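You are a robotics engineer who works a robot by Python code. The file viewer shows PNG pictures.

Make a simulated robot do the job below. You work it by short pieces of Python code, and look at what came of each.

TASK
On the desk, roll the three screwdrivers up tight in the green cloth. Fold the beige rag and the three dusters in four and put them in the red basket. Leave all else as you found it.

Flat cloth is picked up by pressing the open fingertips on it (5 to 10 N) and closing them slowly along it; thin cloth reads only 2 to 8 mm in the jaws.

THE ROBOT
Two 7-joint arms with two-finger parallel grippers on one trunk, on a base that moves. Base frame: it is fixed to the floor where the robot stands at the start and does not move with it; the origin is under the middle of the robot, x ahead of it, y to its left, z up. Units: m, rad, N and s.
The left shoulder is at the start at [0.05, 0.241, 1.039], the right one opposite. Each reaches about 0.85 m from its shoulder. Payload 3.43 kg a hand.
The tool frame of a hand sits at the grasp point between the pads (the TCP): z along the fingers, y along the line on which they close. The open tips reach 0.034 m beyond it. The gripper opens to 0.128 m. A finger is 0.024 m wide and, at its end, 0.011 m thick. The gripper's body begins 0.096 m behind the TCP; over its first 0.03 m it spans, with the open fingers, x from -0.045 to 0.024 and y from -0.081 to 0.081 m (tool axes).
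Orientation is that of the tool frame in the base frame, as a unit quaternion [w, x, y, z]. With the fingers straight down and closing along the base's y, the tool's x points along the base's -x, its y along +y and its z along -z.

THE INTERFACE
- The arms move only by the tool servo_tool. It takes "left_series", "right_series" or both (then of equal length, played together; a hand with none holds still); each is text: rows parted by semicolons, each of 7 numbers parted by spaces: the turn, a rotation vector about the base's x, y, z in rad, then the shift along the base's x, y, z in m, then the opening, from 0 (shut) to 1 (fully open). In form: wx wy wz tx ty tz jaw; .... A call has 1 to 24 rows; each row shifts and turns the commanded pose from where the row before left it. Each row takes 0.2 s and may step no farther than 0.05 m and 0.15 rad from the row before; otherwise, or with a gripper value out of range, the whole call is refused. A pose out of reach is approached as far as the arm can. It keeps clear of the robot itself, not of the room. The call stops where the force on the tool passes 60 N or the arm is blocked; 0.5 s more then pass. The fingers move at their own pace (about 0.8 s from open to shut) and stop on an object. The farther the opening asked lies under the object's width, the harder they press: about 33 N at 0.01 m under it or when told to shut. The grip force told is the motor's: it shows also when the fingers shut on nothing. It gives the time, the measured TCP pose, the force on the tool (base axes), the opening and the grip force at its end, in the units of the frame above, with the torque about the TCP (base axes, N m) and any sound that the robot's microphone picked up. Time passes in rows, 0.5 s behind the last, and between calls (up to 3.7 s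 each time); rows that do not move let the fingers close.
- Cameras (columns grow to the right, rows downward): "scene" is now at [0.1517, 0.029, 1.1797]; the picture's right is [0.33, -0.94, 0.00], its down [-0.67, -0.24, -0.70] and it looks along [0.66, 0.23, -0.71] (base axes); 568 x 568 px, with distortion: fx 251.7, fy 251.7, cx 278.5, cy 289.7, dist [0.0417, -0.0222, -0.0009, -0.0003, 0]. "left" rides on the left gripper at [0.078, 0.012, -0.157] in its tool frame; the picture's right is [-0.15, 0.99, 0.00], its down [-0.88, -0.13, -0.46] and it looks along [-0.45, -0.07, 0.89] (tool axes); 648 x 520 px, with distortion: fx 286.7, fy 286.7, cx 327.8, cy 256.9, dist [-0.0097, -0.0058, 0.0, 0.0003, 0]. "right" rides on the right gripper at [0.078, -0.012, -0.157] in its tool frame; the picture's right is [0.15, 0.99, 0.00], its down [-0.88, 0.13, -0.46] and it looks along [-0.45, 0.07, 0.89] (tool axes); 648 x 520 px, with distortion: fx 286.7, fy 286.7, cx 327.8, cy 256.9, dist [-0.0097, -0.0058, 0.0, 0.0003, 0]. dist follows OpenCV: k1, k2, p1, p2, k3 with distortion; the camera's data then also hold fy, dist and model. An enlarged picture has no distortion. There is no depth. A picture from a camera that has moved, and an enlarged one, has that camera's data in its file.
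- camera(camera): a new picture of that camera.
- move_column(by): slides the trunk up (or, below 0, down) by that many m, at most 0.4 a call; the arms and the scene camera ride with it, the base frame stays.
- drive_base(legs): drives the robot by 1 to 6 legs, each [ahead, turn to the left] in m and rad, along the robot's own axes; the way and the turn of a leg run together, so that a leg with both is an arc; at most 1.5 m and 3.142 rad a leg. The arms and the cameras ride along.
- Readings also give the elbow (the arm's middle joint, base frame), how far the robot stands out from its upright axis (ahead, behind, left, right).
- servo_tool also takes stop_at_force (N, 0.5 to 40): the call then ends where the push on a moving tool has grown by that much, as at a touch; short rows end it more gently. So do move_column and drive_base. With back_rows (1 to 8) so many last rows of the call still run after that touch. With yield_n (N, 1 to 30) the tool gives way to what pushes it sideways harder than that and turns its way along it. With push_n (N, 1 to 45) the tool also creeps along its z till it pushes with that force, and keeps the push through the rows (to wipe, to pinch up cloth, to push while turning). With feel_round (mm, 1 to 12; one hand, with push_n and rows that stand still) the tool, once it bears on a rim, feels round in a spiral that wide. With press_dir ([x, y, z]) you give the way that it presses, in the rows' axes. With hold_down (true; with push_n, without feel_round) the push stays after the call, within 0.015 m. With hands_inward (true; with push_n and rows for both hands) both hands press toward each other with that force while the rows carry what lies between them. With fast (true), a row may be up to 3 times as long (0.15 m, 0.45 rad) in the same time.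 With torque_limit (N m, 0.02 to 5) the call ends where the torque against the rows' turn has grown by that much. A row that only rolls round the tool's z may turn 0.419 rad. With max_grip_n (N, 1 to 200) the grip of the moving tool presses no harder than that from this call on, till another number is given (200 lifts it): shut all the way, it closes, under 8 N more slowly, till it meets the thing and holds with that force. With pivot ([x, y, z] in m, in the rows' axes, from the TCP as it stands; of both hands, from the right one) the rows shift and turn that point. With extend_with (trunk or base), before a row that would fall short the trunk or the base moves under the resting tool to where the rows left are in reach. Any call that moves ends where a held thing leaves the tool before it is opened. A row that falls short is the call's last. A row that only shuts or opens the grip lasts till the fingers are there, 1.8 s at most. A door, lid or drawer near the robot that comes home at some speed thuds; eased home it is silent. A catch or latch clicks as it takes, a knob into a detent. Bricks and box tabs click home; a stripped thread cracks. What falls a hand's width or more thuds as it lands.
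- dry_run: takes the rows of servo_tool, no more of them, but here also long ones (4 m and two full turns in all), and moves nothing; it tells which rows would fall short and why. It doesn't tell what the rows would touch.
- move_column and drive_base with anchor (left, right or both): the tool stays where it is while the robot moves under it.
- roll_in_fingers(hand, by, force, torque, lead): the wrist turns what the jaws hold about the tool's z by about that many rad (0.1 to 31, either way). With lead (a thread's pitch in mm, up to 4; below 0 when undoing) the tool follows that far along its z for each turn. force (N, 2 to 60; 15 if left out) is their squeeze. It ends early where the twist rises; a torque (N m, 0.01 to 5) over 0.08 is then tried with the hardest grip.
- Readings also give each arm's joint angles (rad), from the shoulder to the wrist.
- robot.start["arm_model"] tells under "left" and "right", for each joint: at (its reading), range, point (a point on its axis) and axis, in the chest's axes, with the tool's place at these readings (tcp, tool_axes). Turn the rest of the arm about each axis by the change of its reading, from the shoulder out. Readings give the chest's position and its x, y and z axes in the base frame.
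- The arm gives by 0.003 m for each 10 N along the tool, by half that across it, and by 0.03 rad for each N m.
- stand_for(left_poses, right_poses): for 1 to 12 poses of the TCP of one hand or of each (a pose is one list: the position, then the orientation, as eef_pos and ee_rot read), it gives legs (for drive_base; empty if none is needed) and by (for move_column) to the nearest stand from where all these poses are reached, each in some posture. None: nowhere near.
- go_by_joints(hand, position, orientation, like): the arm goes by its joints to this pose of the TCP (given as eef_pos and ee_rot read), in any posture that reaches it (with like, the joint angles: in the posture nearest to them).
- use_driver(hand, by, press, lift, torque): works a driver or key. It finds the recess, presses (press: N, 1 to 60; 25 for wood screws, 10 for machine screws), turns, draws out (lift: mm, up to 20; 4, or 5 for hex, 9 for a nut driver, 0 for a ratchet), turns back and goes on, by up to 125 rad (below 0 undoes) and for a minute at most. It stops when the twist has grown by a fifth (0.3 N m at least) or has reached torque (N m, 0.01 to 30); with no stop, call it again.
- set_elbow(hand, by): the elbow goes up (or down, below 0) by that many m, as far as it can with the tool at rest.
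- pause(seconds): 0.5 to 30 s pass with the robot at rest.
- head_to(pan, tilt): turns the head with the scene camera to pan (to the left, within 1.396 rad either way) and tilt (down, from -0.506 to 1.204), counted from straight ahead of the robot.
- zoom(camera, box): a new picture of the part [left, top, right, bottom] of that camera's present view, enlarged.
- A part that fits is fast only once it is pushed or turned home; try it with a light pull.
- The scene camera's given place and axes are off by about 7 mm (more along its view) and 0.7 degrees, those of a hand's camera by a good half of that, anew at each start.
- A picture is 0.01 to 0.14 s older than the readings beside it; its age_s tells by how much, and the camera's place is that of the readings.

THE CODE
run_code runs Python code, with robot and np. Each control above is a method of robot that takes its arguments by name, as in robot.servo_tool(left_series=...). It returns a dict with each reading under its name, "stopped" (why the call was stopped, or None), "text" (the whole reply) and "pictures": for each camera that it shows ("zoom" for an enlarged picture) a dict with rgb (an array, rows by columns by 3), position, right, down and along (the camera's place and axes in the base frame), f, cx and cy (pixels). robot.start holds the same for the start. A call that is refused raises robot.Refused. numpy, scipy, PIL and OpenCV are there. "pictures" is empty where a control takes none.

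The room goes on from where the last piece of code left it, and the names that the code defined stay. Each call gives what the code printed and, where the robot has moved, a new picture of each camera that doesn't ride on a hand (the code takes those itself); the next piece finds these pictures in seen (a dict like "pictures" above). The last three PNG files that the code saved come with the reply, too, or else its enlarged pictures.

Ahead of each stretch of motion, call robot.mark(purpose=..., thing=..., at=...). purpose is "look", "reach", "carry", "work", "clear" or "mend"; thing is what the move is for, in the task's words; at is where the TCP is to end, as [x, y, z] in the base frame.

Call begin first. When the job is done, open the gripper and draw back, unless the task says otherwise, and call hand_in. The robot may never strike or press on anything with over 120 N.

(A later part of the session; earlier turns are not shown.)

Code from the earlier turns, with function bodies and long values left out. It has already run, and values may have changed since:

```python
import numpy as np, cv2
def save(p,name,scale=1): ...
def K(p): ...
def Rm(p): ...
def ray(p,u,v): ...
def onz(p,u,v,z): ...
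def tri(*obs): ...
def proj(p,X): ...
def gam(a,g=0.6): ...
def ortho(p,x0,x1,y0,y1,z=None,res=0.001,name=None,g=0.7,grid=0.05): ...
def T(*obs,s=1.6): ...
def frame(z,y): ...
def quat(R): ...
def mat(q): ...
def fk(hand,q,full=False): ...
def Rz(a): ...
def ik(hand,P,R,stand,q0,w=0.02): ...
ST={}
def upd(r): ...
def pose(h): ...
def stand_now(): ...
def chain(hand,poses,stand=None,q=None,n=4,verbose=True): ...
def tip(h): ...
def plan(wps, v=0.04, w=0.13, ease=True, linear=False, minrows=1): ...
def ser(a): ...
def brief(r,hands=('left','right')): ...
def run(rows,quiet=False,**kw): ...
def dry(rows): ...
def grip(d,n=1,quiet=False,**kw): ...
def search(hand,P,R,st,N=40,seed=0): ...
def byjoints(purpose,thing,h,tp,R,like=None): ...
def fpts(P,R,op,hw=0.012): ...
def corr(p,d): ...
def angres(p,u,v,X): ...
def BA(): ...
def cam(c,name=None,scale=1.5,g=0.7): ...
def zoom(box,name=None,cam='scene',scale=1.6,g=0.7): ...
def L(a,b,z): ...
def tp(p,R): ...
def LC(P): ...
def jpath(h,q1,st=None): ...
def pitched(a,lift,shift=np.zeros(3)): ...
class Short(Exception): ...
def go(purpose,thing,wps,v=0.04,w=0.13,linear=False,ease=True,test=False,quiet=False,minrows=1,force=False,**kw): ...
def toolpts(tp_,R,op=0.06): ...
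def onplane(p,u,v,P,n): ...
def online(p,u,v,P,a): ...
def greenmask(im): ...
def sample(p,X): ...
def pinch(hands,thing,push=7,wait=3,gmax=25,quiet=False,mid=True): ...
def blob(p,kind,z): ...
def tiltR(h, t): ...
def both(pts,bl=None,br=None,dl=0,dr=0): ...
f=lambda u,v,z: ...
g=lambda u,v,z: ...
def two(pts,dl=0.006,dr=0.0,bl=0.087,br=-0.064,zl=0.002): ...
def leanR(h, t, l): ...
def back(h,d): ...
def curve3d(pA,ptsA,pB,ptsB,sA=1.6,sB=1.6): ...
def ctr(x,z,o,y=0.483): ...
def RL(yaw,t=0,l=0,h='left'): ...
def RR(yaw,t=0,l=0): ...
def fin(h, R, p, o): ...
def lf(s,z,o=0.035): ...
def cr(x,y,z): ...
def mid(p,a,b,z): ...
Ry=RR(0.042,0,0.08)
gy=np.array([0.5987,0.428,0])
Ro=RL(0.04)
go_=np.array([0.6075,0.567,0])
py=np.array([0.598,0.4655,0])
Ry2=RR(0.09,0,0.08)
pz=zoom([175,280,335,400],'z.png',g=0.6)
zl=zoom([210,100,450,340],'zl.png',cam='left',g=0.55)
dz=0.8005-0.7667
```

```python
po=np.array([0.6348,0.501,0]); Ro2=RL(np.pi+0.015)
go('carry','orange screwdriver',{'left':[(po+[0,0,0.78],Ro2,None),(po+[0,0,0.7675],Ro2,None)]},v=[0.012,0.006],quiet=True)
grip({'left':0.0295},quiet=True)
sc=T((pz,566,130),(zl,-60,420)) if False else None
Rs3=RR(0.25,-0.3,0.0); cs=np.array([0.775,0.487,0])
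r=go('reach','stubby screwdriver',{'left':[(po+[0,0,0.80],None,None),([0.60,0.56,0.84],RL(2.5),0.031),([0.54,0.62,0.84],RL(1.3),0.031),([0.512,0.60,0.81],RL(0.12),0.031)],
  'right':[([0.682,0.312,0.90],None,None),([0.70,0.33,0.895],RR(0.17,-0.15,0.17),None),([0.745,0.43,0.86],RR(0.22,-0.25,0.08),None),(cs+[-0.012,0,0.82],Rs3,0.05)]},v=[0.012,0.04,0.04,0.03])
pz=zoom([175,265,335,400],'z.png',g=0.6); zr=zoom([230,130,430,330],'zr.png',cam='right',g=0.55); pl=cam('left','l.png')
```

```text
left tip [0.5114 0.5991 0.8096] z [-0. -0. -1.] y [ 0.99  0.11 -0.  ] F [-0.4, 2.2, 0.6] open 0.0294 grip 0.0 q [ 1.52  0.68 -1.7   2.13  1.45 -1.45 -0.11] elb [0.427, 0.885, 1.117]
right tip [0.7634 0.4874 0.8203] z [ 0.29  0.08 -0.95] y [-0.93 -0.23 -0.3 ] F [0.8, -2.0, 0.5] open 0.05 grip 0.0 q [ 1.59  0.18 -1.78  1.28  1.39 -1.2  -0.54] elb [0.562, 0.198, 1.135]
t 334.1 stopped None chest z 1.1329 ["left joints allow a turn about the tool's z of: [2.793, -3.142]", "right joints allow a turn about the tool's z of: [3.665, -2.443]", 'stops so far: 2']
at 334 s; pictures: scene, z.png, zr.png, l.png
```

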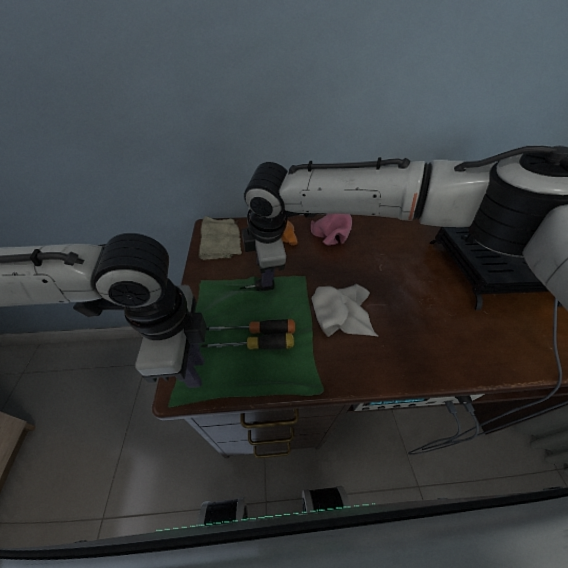

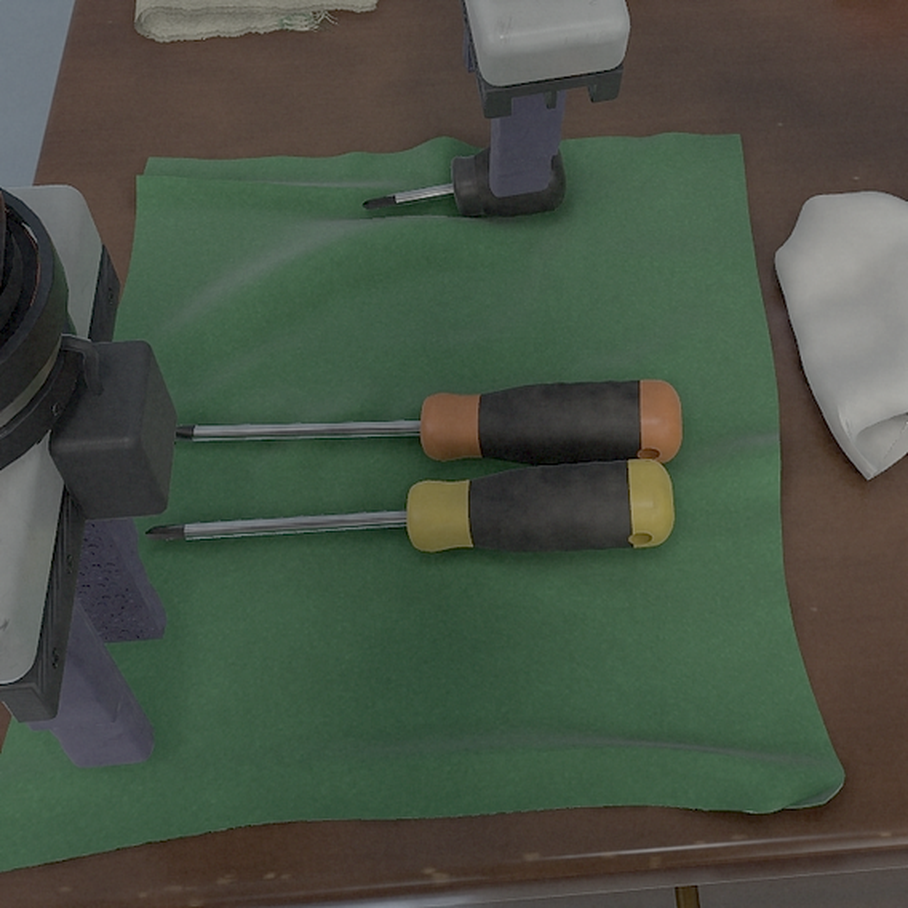

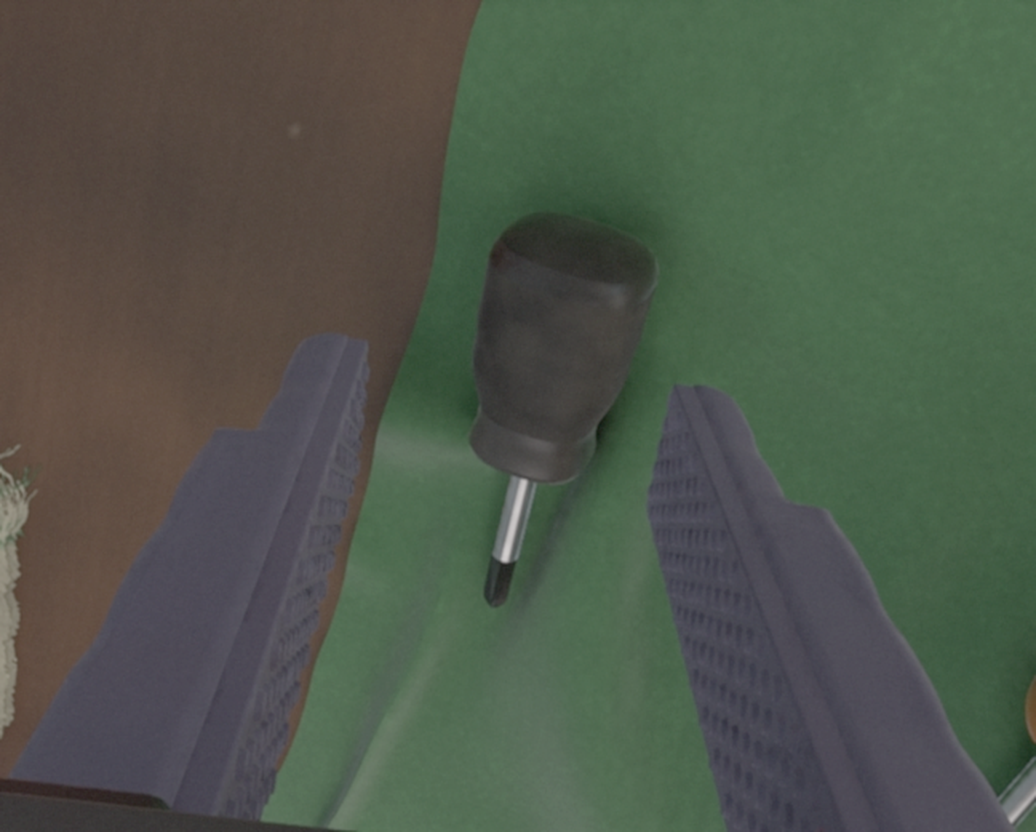

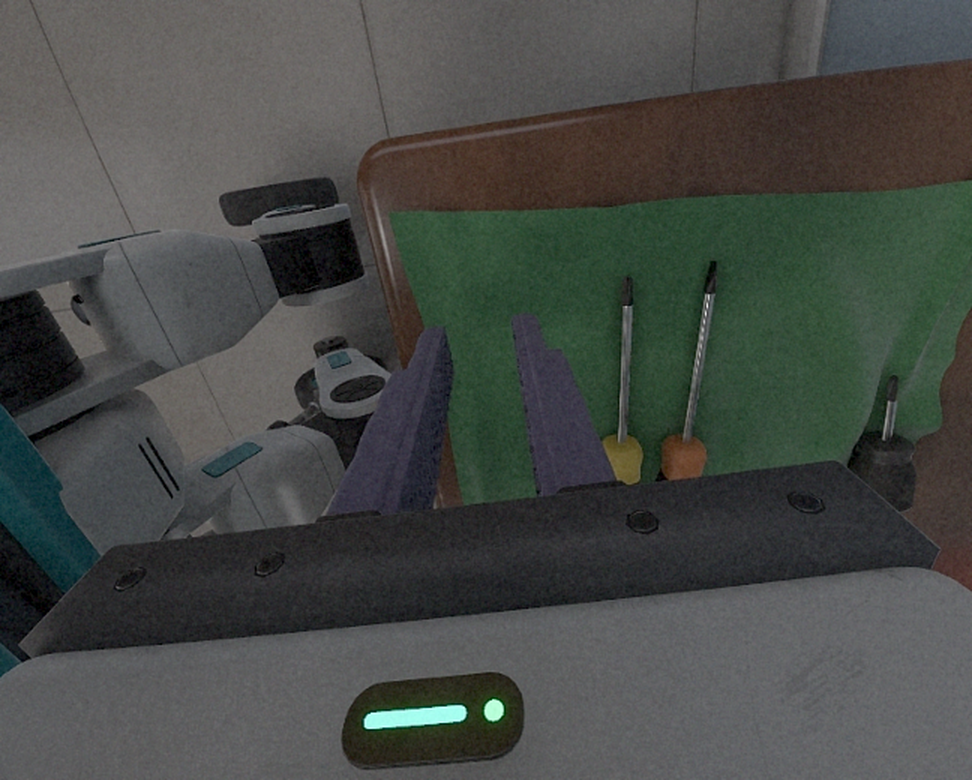

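```python
print('tip',T((pz,364,206),(zr,495,604)),'band',T((pz,396,201),(zr,505,560)))
print('body',mid(zr,(487,275),(650,300),0.780),mid(zr,(475,350),(630,372),0.779),'collar',mid(zr,(471,437),(595,455),0.777))
print('yshaft',T((pz,184,531),(pl,628*1.6/1.5,305*1.6/1.5)),onz(pz,408/1.6,519/1.6,0.7735),'oshaft',T((pz,194,433),(pl,709*1.6/1.5,292*1.6/1.5)),onz(pz,421/1.6,427/1.6,0.7735))
for u in (100,200,300,400,500,600,700,750): 
    col=greenmask(pz['rgb'])[:,int(u/1.6)]; v=np.where(col)[0].max(); print(onz(pz,u/1.6,v,0.762).round(4),end=' ')
```

```text
tip (array([0.7566, 0.5548, 0.7669]), [0.0003, 0.0003]) band (array([0.7584, 0.5405, 0.7695]), [0.0005, 0.0005])
body (array([0.7696, 0.4736, 0.78  ]), np.float64(0.0331)) (array([0.7666, 0.489 , 0.779 ]), np.float64(0.0326)) collar (array([0.7631, 0.5088, 0.777 ]), np.float64(0.0274))
yshaft (array([0.59  , 0.6039, 0.7683]), [0.0012, 0.0012]) [0.5932 0.5173 0.7735] oshaft (array([0.634 , 0.6093, 0.7673]), [0.0007, 0.0007]) [0.6345 0.5163 0.7735]
[0.4724 0.6102 0.762 ] [0.4789 0.5776 0.762 ] [0.4839 0.5442 0.762 ] [0.4852 0.5101 0.762 ] [0.4881 0.4759 0.762 ] [0.4911 0.4416 0.762 ] [0.4908 0.4071 0.762 ] [0.4901 0.3899 0.762 ]
at 334 s; pictures: none, as the robot has not moved
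```

```python
cs=np.array([0.7678,0.4845,0]); Rs3=RR(0.165,-0.12)
go('reach','stubby screwdriver',{'right':[(cs+[-0.003,0,0.80],Rs3,0.047),(cs+[0.0005,0,0.774],Rs3,0.047)]},v=[0.015,0.012],quiet=True)
r=grip({'right':0},max_grip_n=18)
assert 0.028<ST['right_opening']<0.038
ps=np.array([0.6133,0.547,0]); Rs4=RR(0.05,0)
r=go('carry','stubby screwdriver',{'right':[(cs+[-0.008,0.003,0.795],None,None),([0.68,0.525,0.815],RR(0.09,-0.04),None),(ps+[0,0,0.80],Rs4,None),(ps+[0,0,0.7755],Rs4,None)],
  'left':[([0.505,0.61,0.81],RL(0.12,0,0.05),None),([0.50,0.625,0.81],RL(0.12,0,0.2),None),([0.50,0.625,0.808],RL(0.12,0,0.25),None),(None,None,None)]},v=[0.015,0.035,0.03,0.01])
zr=zoom([230,130,430,330],'zr.png',cam='right',g=0.55)
```

```text
right tip [0.7685 0.4848 0.7739] z [ 0.12  0.02 -0.99] y [-0.98 -0.16 -0.12] F [0.9, -0.9, 0.3] open 0.0311 grip 15.4 q [ 1.48  0.02 -1.75  0.88  1.52 -1.29 -0.73] elb [0.556, 0.247, 1.1]
t 337.0 stopped None chest z 1.1329 ["right joints allow a turn about the tool's z of: [3.665, -2.269]", 'stops so far: 2']
right tip [0.6134 0.5468 0.7753] z [-0.  0. -1.] y [-1.   -0.05 -0.  ] F [1.0, -0.9, 0.0] open 0.0311 grip 15.6 q [ 1.52 -0.02 -1.79  1.3   1.58 -1.35 -0.18] elb [0.555, 0.259, 1.111]
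left tip [0.4997 0.6255 0.8081] z [ 0.03 -0.25 -0.97] y [ 0.99  0.12 -0.  ] F [1.7, 1.7, 0.0] open 0.0294 grip 0.1 q [ 1.46  1.03 -1.67  2.24  1.49 -1.22 -0.36] elb [0.343, 0.95, 1.109]
t 339.5 stopped None chest z 1.1309 ["left joints allow a turn about the tool's z of: [2.618, -3.316]", "right joints allow a turn about the tool's z of: [3.142, -2.793]", 'stops so far: 2']
at 340 s; pictures: scene, zr.png
```

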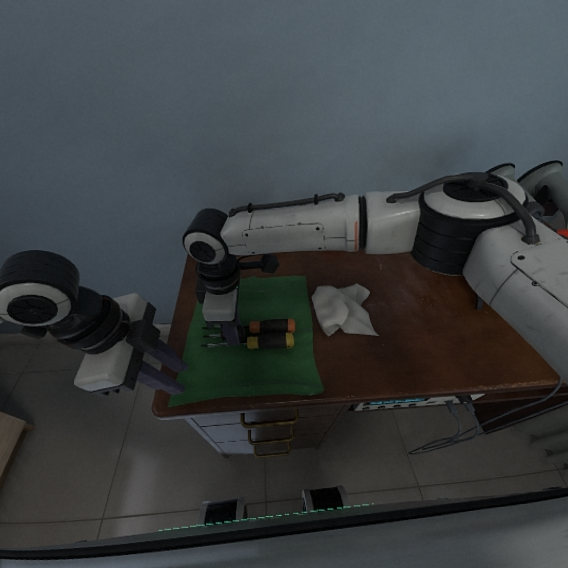

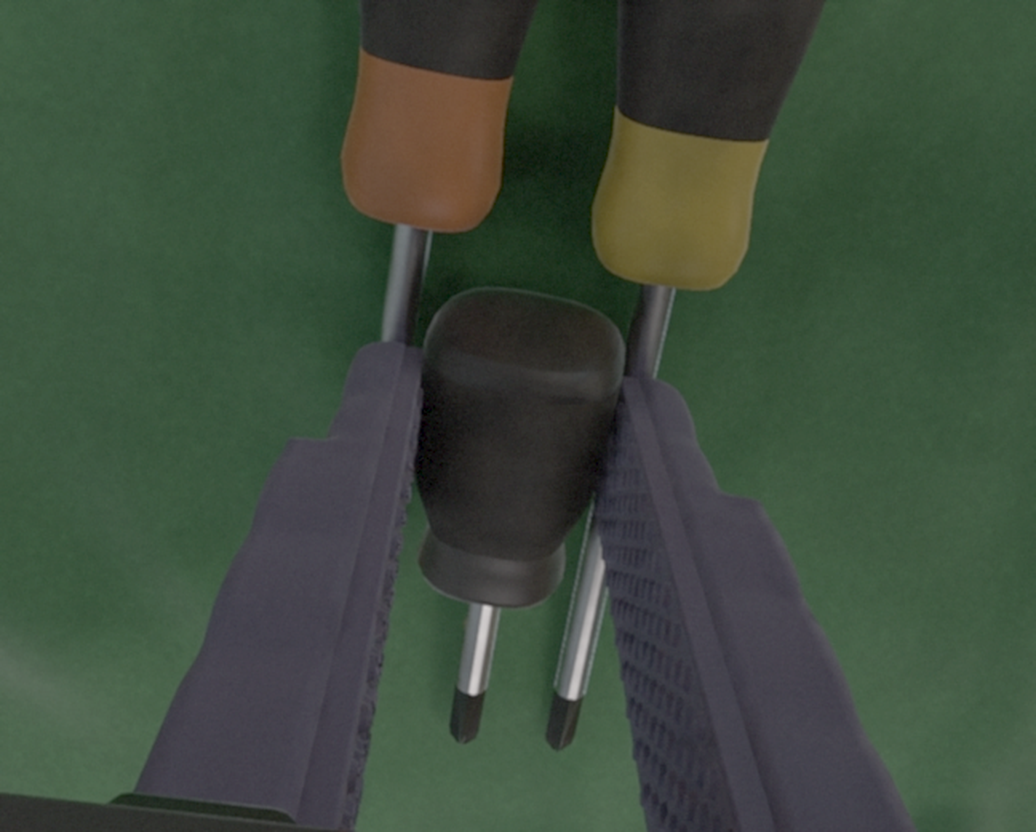

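```python
grip({'right':0.038},quiet=True)
pL=np.array([0.4775+0.0225,0.592,0]); pR=np.array([0.491+0.0225,0.44,0]); RLp=RL(0.13); RRp=RR(0.04)
r=go('reach','green cloth',{'right':[(ps+[0,0,0.808],None,None),([0.56,0.475,0.82],RRp,0.03),(pR+[0.002,0,0.785],RRp,0.029),(pR+[0,0,0.7655],RRp,0.029)],
 'left':[([0.50,0.624,0.807],None,None),([0.50,0.612,0.80],RL(0.12,0,0.15),0.029),(pL+[0,0.002,0.782],RLp,0.029),(pL+[0,0,0.7655],RLp,0.029)]},v=[0.018,0.035,0.03,0.012],max_grip_n=200)
pl=cam('left','l.png'); pr=cam('right','r.png')
```

```text
right tip [0.5135 0.4399 0.7656] z [-0. -0. -1.] y [-1.   -0.04  0.  ] F [1.2, -0.9, 1.5] open 0.0301 grip 0.0 q [ 1.54  0.32 -1.86  1.98  1.43 -1.31  0.18] elb [0.558, 0.154, 1.115]
left tip [0.4999 0.5917 0.7654] z [ 0.  0. -1.] y [0.99 0.13 0.  ] F [0.3, 1.6, 0.4] open 0.0294 grip 0.0 q [ 1.44  0.66 -1.76  2.14  1.33 -1.4  -0.04] elb [0.43, 0.879, 1.091]
t 342.8 stopped None chest z 1.1292 ["left joints allow a turn about the tool's z of: [2.967, -3.142]", "right joints allow a turn about the tool's z of: [3.142, -3.142]", 'stops so far: 2']
at 343 s; pictures: scene, l.png, r.png
```

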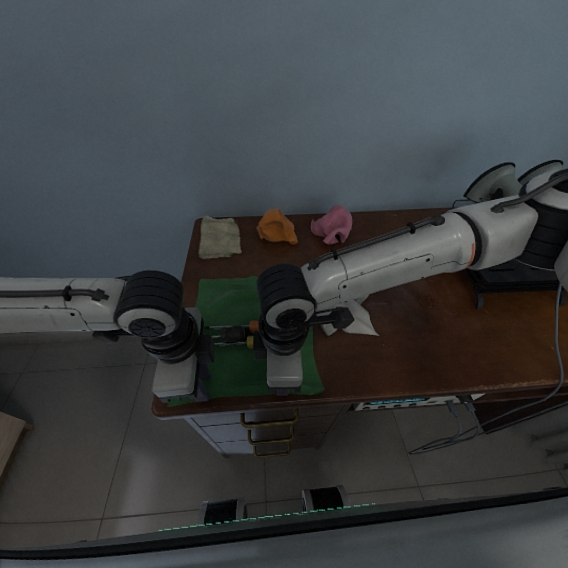

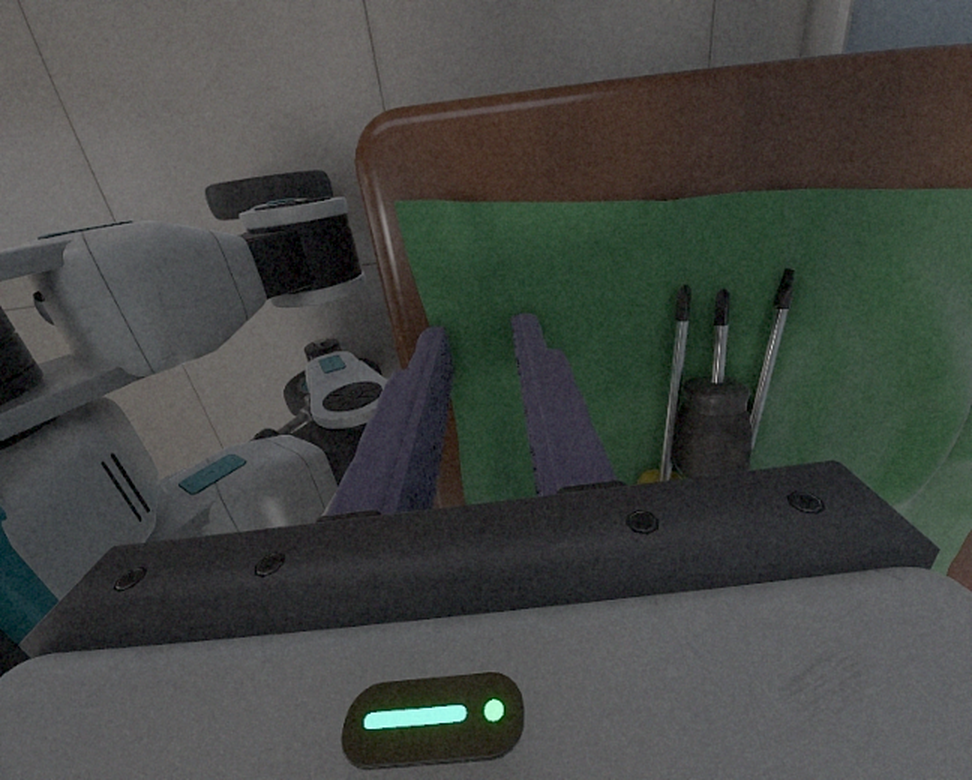

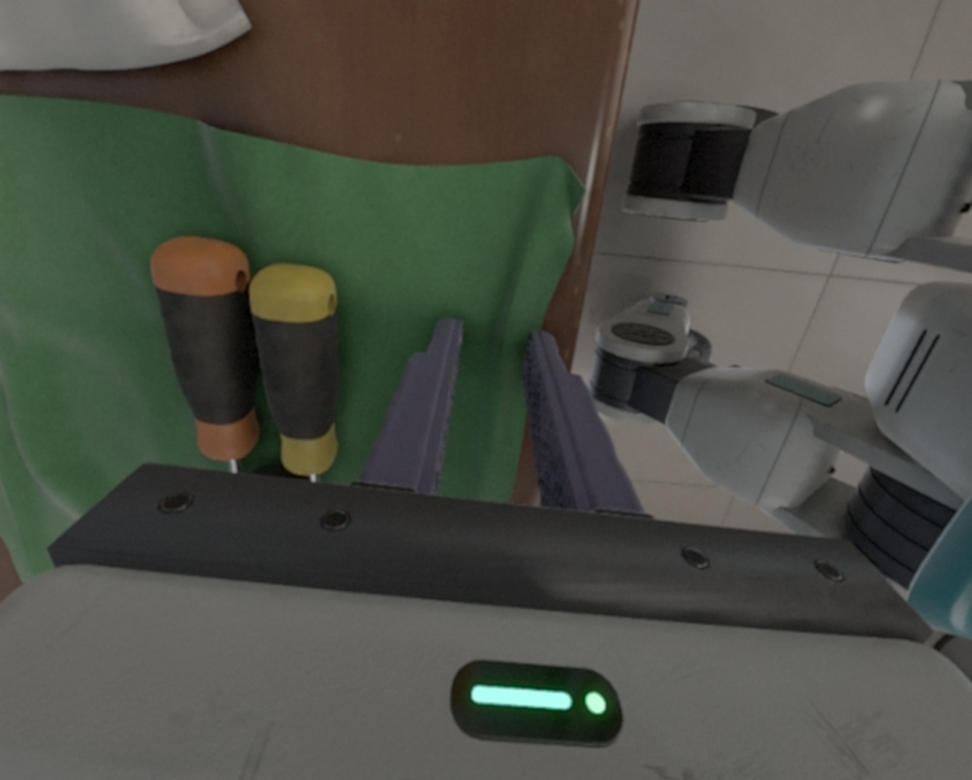

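```python
r=pinch(['left','right'],'green cloth',push=7,wait=2,gmax=7.5)
pl=cam('left','l.png'); pr=cam('right','r.png')
print('ybutt',onz(pr,294/1.5,292/1.5,0.781),'obutt',onz(pr,200/1.5,266/1.5,0.781))
```

```text
left tip [0.4995 0.5915 0.7613] z [ 0. -0. -1.] y [0.99 0.13 0.  ] F [-0.3, 0.0, 6.7] open 0.002 grip 7.6 q [ 1.43  0.66 -1.77  2.14  1.32 -1.39 -0.04] elb [0.4289, 0.879, 1.089]
right tip [0.5131 0.4396 0.7614] z [ 0.  0. -1.] y [-1.   -0.04 -0.  ] F [1.3, -1.6, 7.8] open 0.002 grip 5.6 q [ 1.53  0.32 -1.86  1.97  1.41 -1.31  0.18] elb [0.558, 0.154, 1.112]
t 346.0 stopped None chest z 1.1292 ["left joints allow a turn about the tool's z of: [2.967, -3.142]", "right joints allow a turn about the tool's z of: [3.142, -3.142]", 'stops so far: 2']
ybutt [0.5969 0.4229 0.781 ] obutt [0.6333 0.4192 0.781 ]
at 346 s; pictures: scene, l.png, r.png
```

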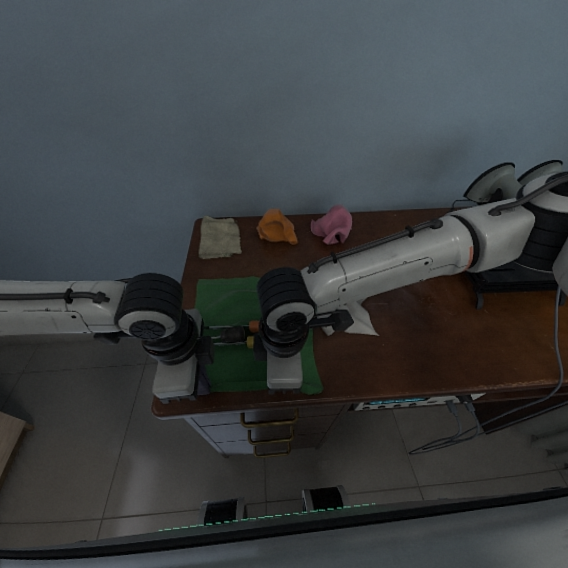

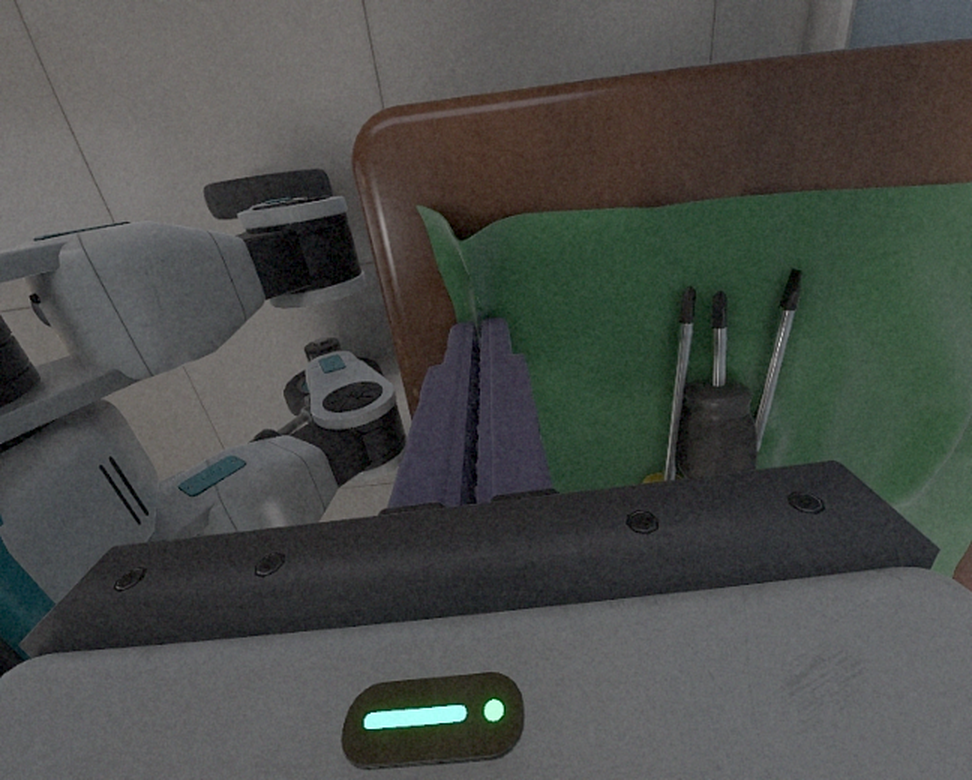

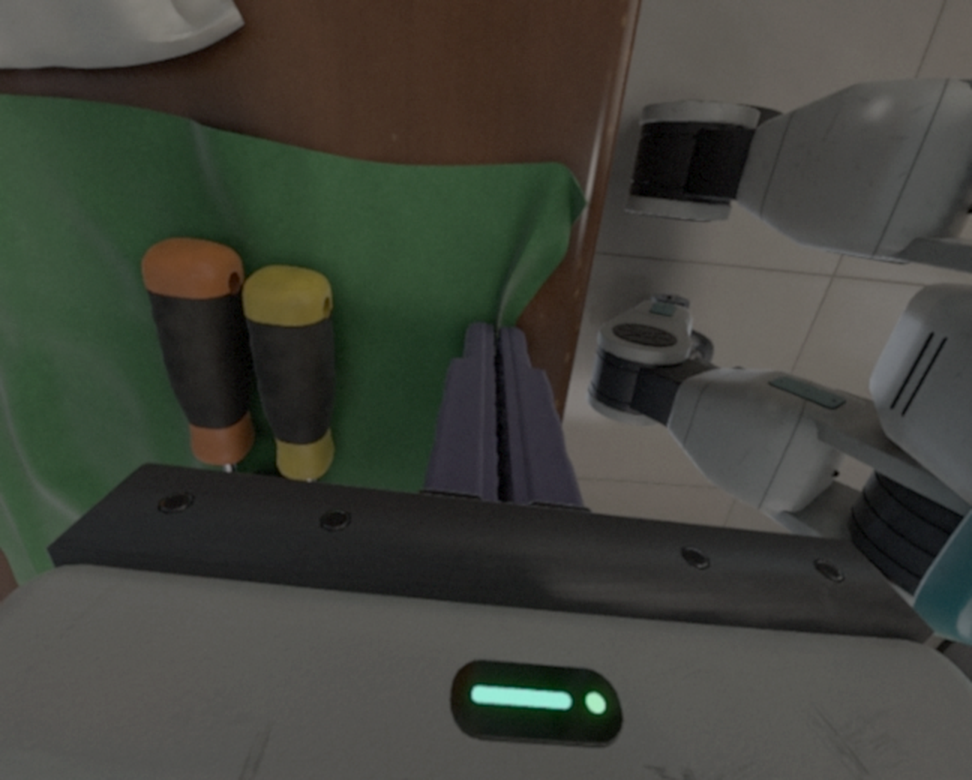

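```python
r=go('work','green cloth',{'left':[([0.503,0.592,0.772],RL(0.12,-0.03),None),([0.522,0.592,0.806],RL(0.1,-0.05),None),([0.57,0.593,0.836],RL(0.07,0.08),None),([0.615,0.593,0.825],RL(0.04,0.3),None),([0.645,0.592,0.795],RL(0.0,0.45),None)],
 'right':[([0.516,0.44,0.772],RR(0.04,-0.03),None),([0.533,0.44,0.803],RR(0.04,-0.05),None),([0.576,0.44,0.831],RR(0.03,0.08),None),([0.608,0.44,0.821],RR(0.0,0.3),None),([0.627,0.44,0.804],RR(0.0,0.45),None)]},v=[0.012,0.025,0.03,0.025,0.02],max_grip_n=25)
pz=zoom([175,265,335,400],'z.png',g=0.6); zl=zoom([200,60,480,340],'zl.png',cam='left',g=0.55); zr=zoom([180,60,460,340],'zr.png',cam='right',g=0.55)
```

```text
left tip [0.6453 0.5919 0.7924] z [-0.44 -0.   -0.9 ] y [ 0.9   0.01 -0.44] F [-1.0, 1.3, 1.6] open 0.0019 grip 33.6 q [ 1.43  0.11 -1.66  0.76  1.79 -1.78 -1.02] elb [0.5, 0.727, 1.088]
right tip [0.6271 0.44   0.8012] z [-0.44  0.   -0.9 ] y [-0.9   0.    0.44] F [0.9, 1.3, -0.4] open 0.0019 grip 33.5 q [ 1.46  0.14 -1.69  0.98  1.93 -1.66 -0.62] elb [0.559, 0.209, 1.096]
t 348.4 stopped None chest z 1.1318 ["left joints allow a turn about the tool's z of: [1.92, -4.014]", "right joints allow a turn about the tool's z of: [3.84, -2.269]", 'stops so far: 2']
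at 348 s; pictures: scene, z.png, zl.png, zr.png
```

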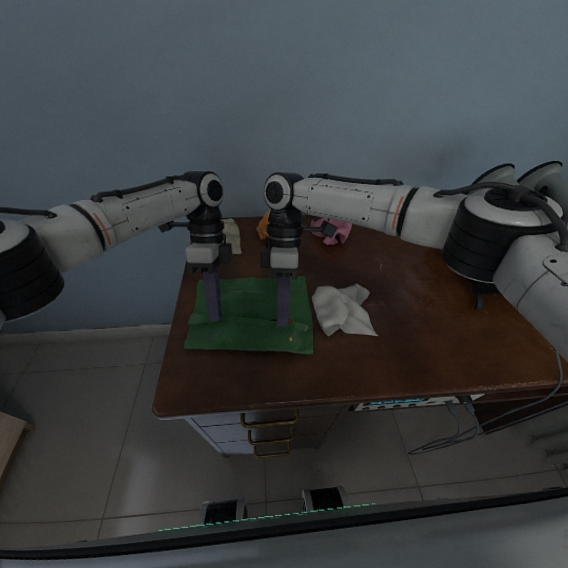

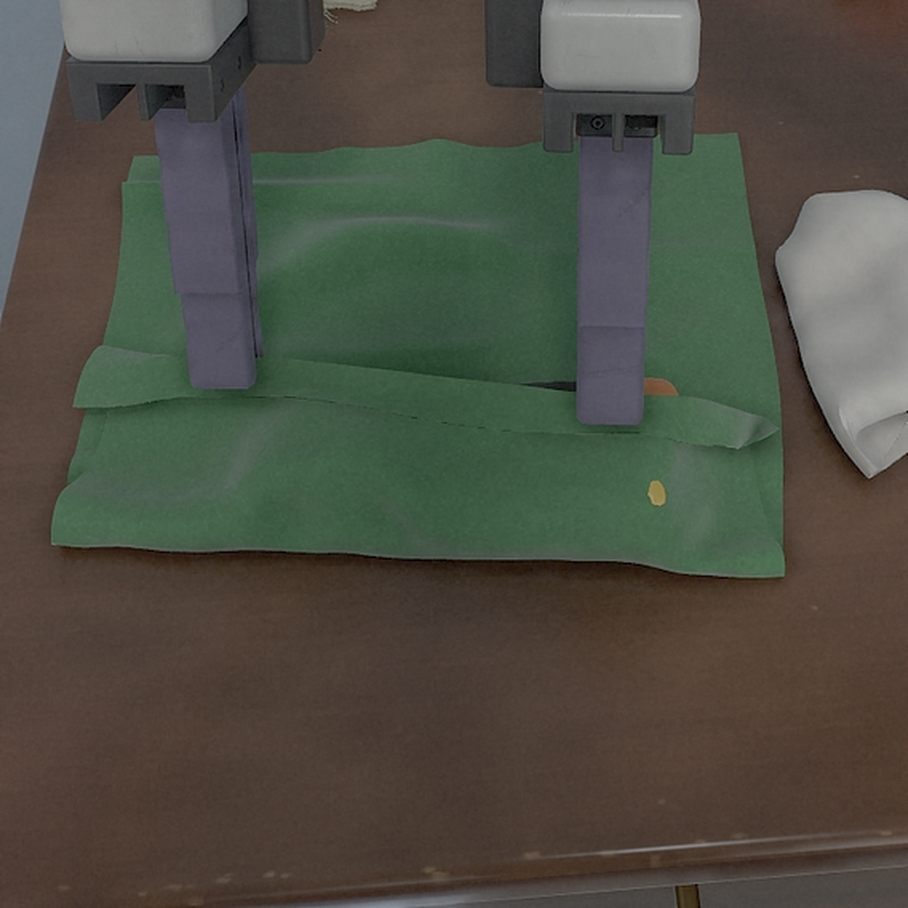

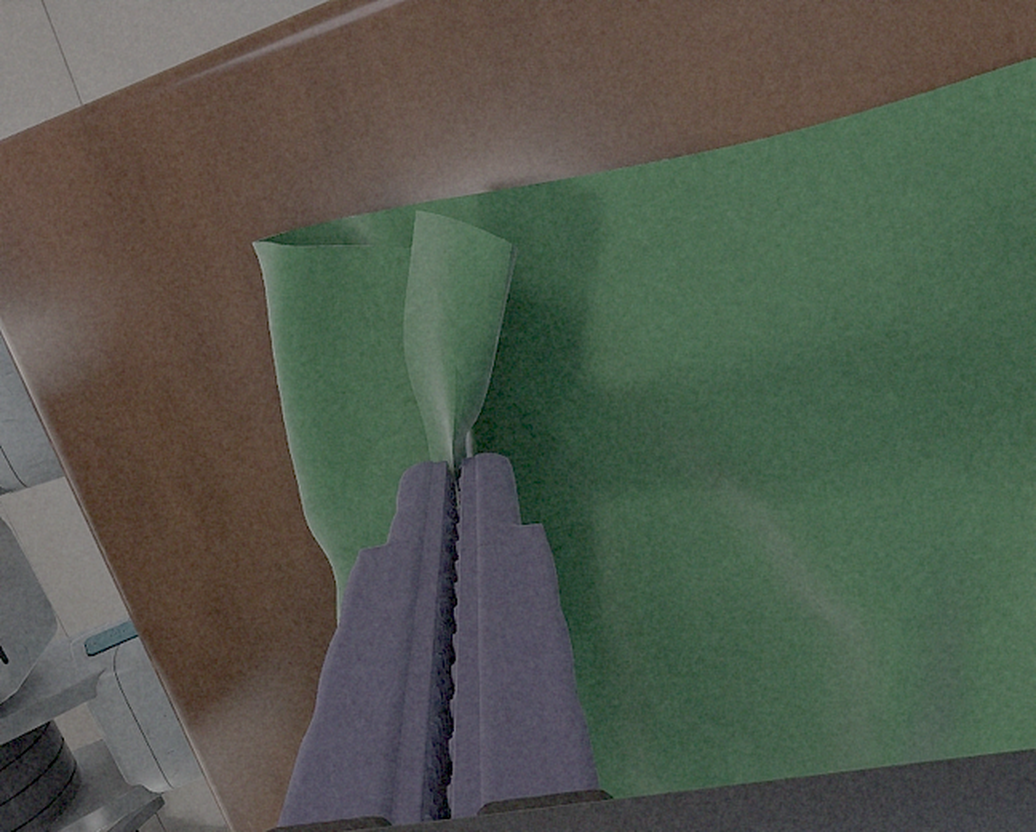

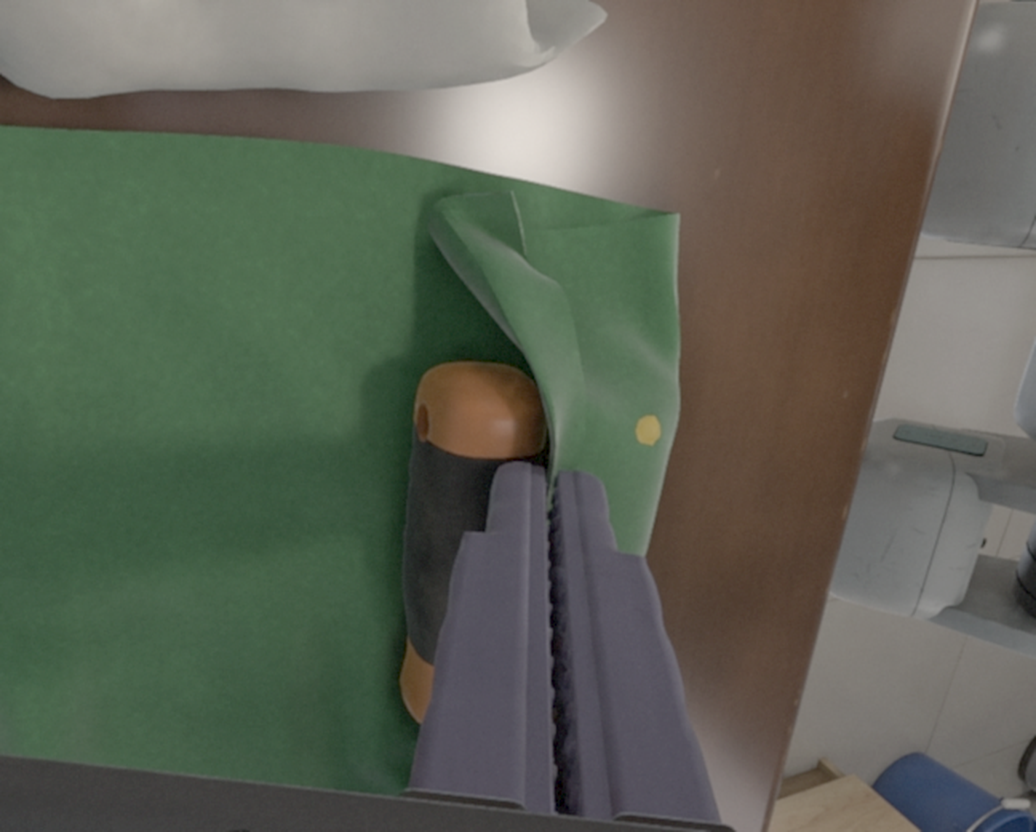

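```python
r=go('work','green cloth',{'left':[([0.647,0.592,0.792],RL(0,0.4),0.03),([0.644,0.594,0.79],RL(0,0.25),0.055),([0.643,0.595,0.784],RL(0,0.1),0.058)],
 'right':[([0.629,0.44,0.803],RR(0,0.4),0.03),([0.627,0.44,0.804],RR(0,0.25),0.055),([0.627,0.44,0.7975],RR(0,0.1),0.058)]},v=0.01,w=0.1,max_grip_n=200)
pz=zoom([190,295,325,365],'z.png',g=0.6); zl=zoom([220,120,440,340],'zl.png',cam='left',g=0.55); zr=zoom([210,120,430,340],'zr.png',cam='right',g=0.55)
```

```text
left tip [0.6433 0.5954 0.7839] z [-0.09  0.   -1.  ] y [ 1.   -0.   -0.09] F [1.1, 1.3, 1.0] open 0.0561 grip 0.0 q [ 1.49  0.42 -1.7   1.44  1.59 -1.46 -0.67] elb [0.473, 0.817, 1.104]
right tip [0.6269 0.44   0.7979] z [-0.1   0.   -0.99] y [-0.99 -0.    0.1 ] F [1.0, -0.9, 0.1] open 0.0578 grip 0.1 q [ 1.57  0.3  -1.77  1.5   1.68 -1.4  -0.28] elb [0.559, 0.16, 1.126]
t 349.9 stopped None chest z 1.1311 ["left joints allow a turn about the tool's z of: [2.269, -3.665]", "right joints allow a turn about the tool's z of: [3.316, -2.618]", 'stops so far: 2']
at 351 s; pictures: scene, z.png, zl.png, zr.png
```

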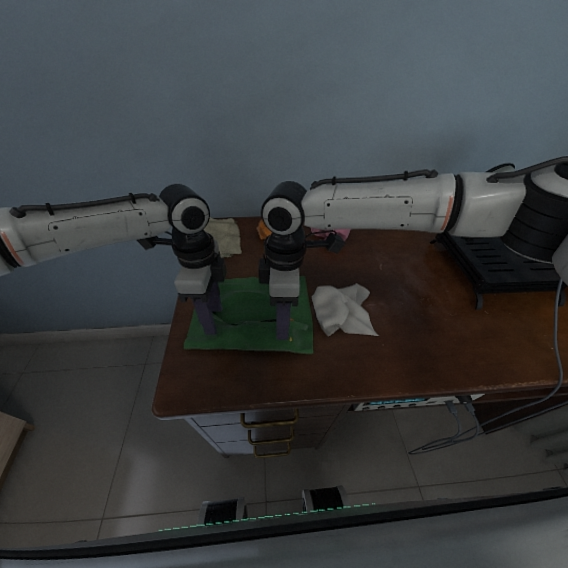

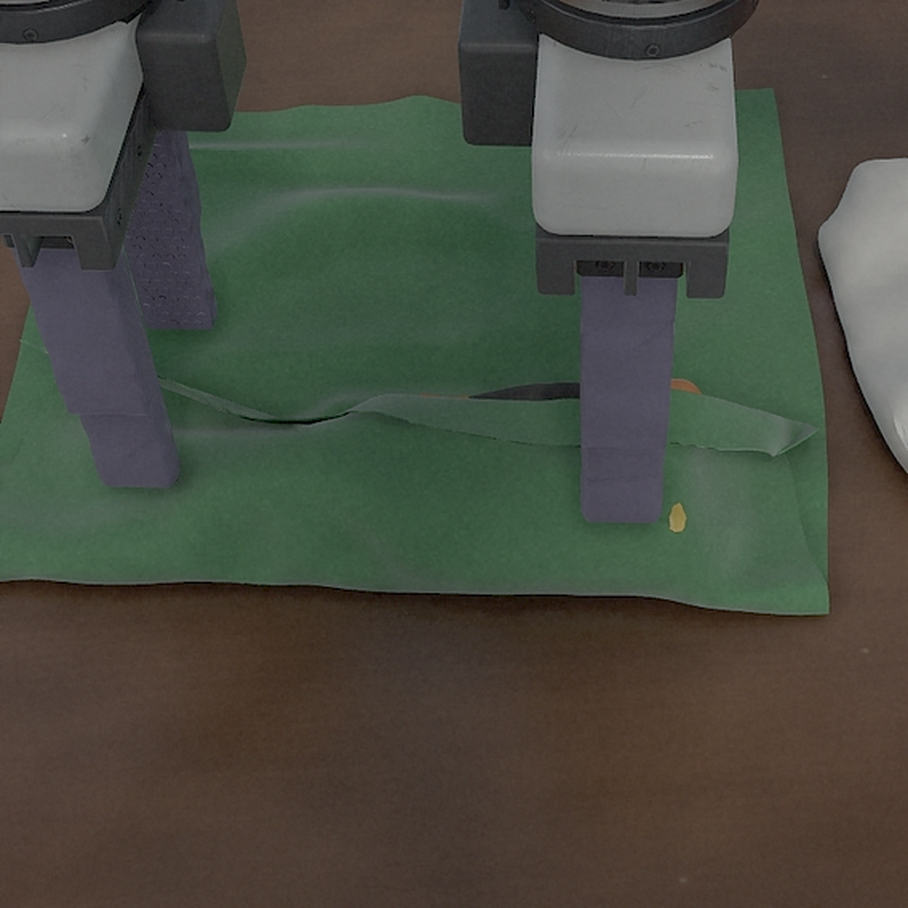

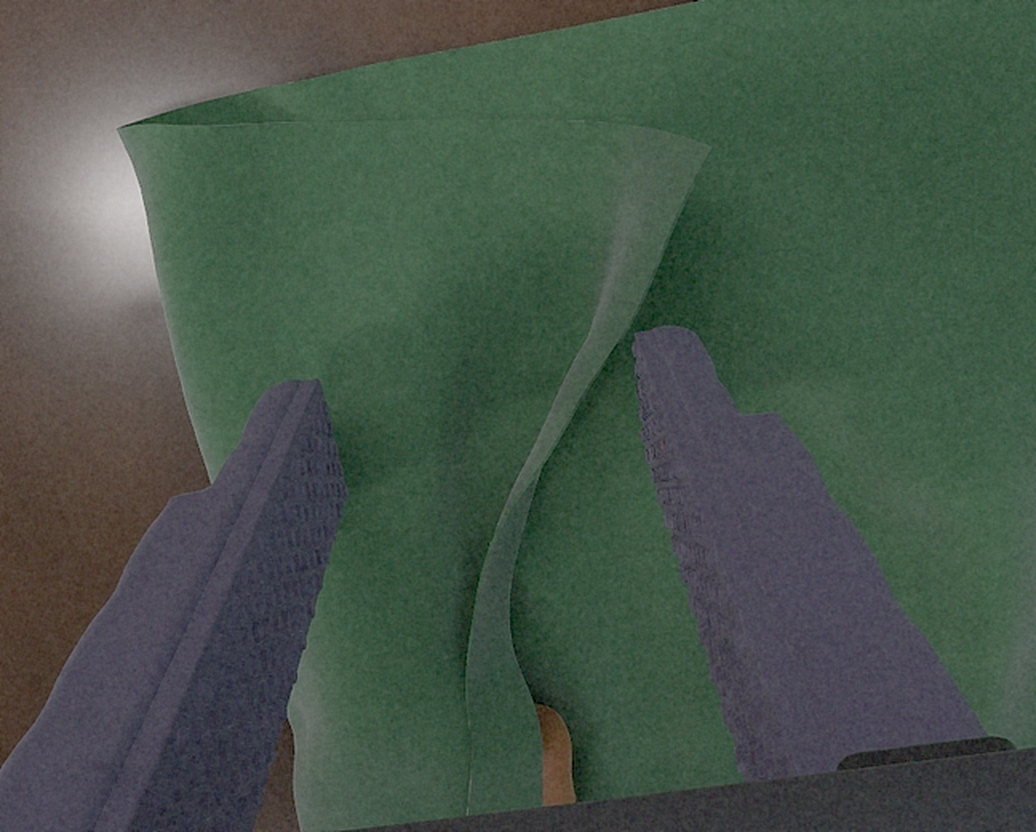

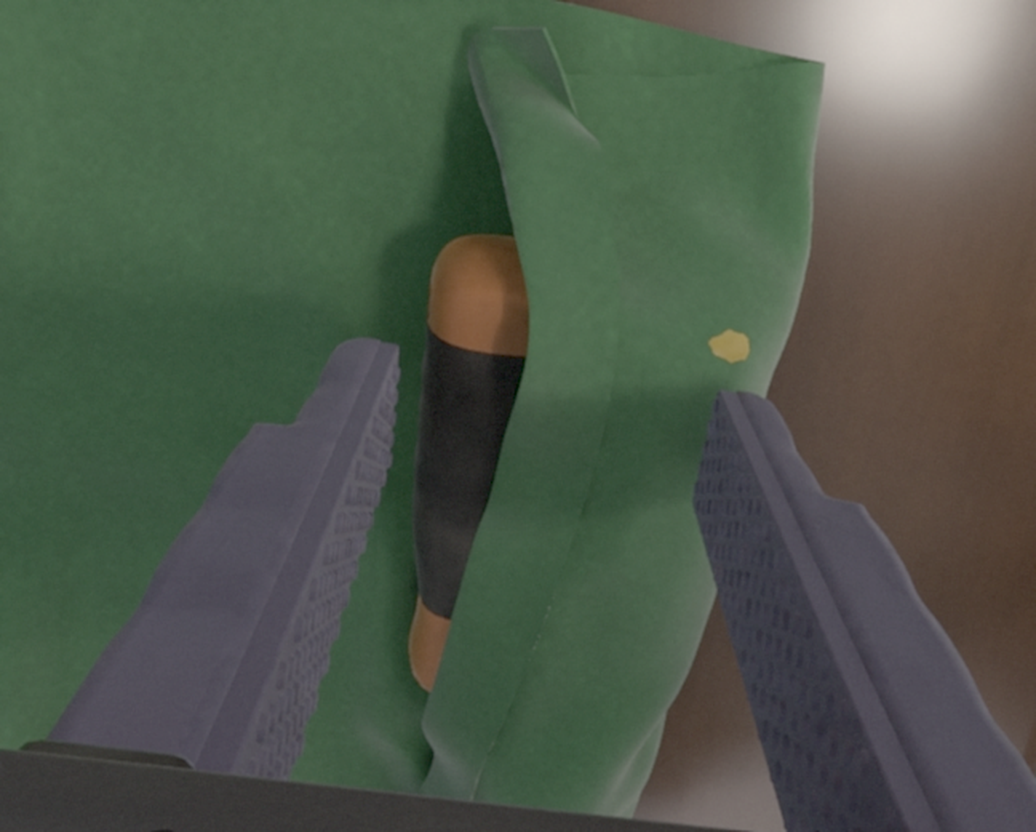

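```python
_=curve3d(zr,[(615,330),(605,420),(585,510),(552,605),(520,690)],pz,[(360,412),(420,428),(490,438),(580,446),(670,443),(720,450),(775,455)])
_=curve3d(zr,[(528,300),(515,400),(480,530),(455,610)],pz,[(390,395),(470,398),(580,399),(670,393),(720,397)])
pf=zoom([175,265,335,400],'z.png',g=0.6)
m=greenmask(cv2.GaussianBlur(pf['rgb'],(0,0),1))
for u in (330,380,430,480,730): 
    v=np.where(m[:,int(u/1.6)])[0].min(); print(onz(pf,u/1.6,v,0.762).round(4),end=' ')
pl=cam('left','l.png'); pr=cam('right','r.png')
```

```text
[0.6179 0.4199 0.798 ] 0.5
[0.617  0.4369 0.7995] 0.6
[0.6173 0.457  0.7975] 0.3
[0.6201 0.4805 0.7955] 0.5
[0.6237 0.5029 0.795 ] 0.4
[0.6348 0.4155 0.801 ] 0.3
[0.6346 0.4342 0.801 ] 0.3
[0.637  0.4652 0.794 ] 0.3
[0.6395 0.4872 0.7895] 0.5
[0.7952 0.5766 0.762 ] [0.7969 0.5526 0.762 ] [0.8028 0.529  0.762 ] [0.7816 0.5033 0.762 ] [0.812  0.3832 0.762 ]
at 351 s; pictures: z.png, l.png, r.png
```

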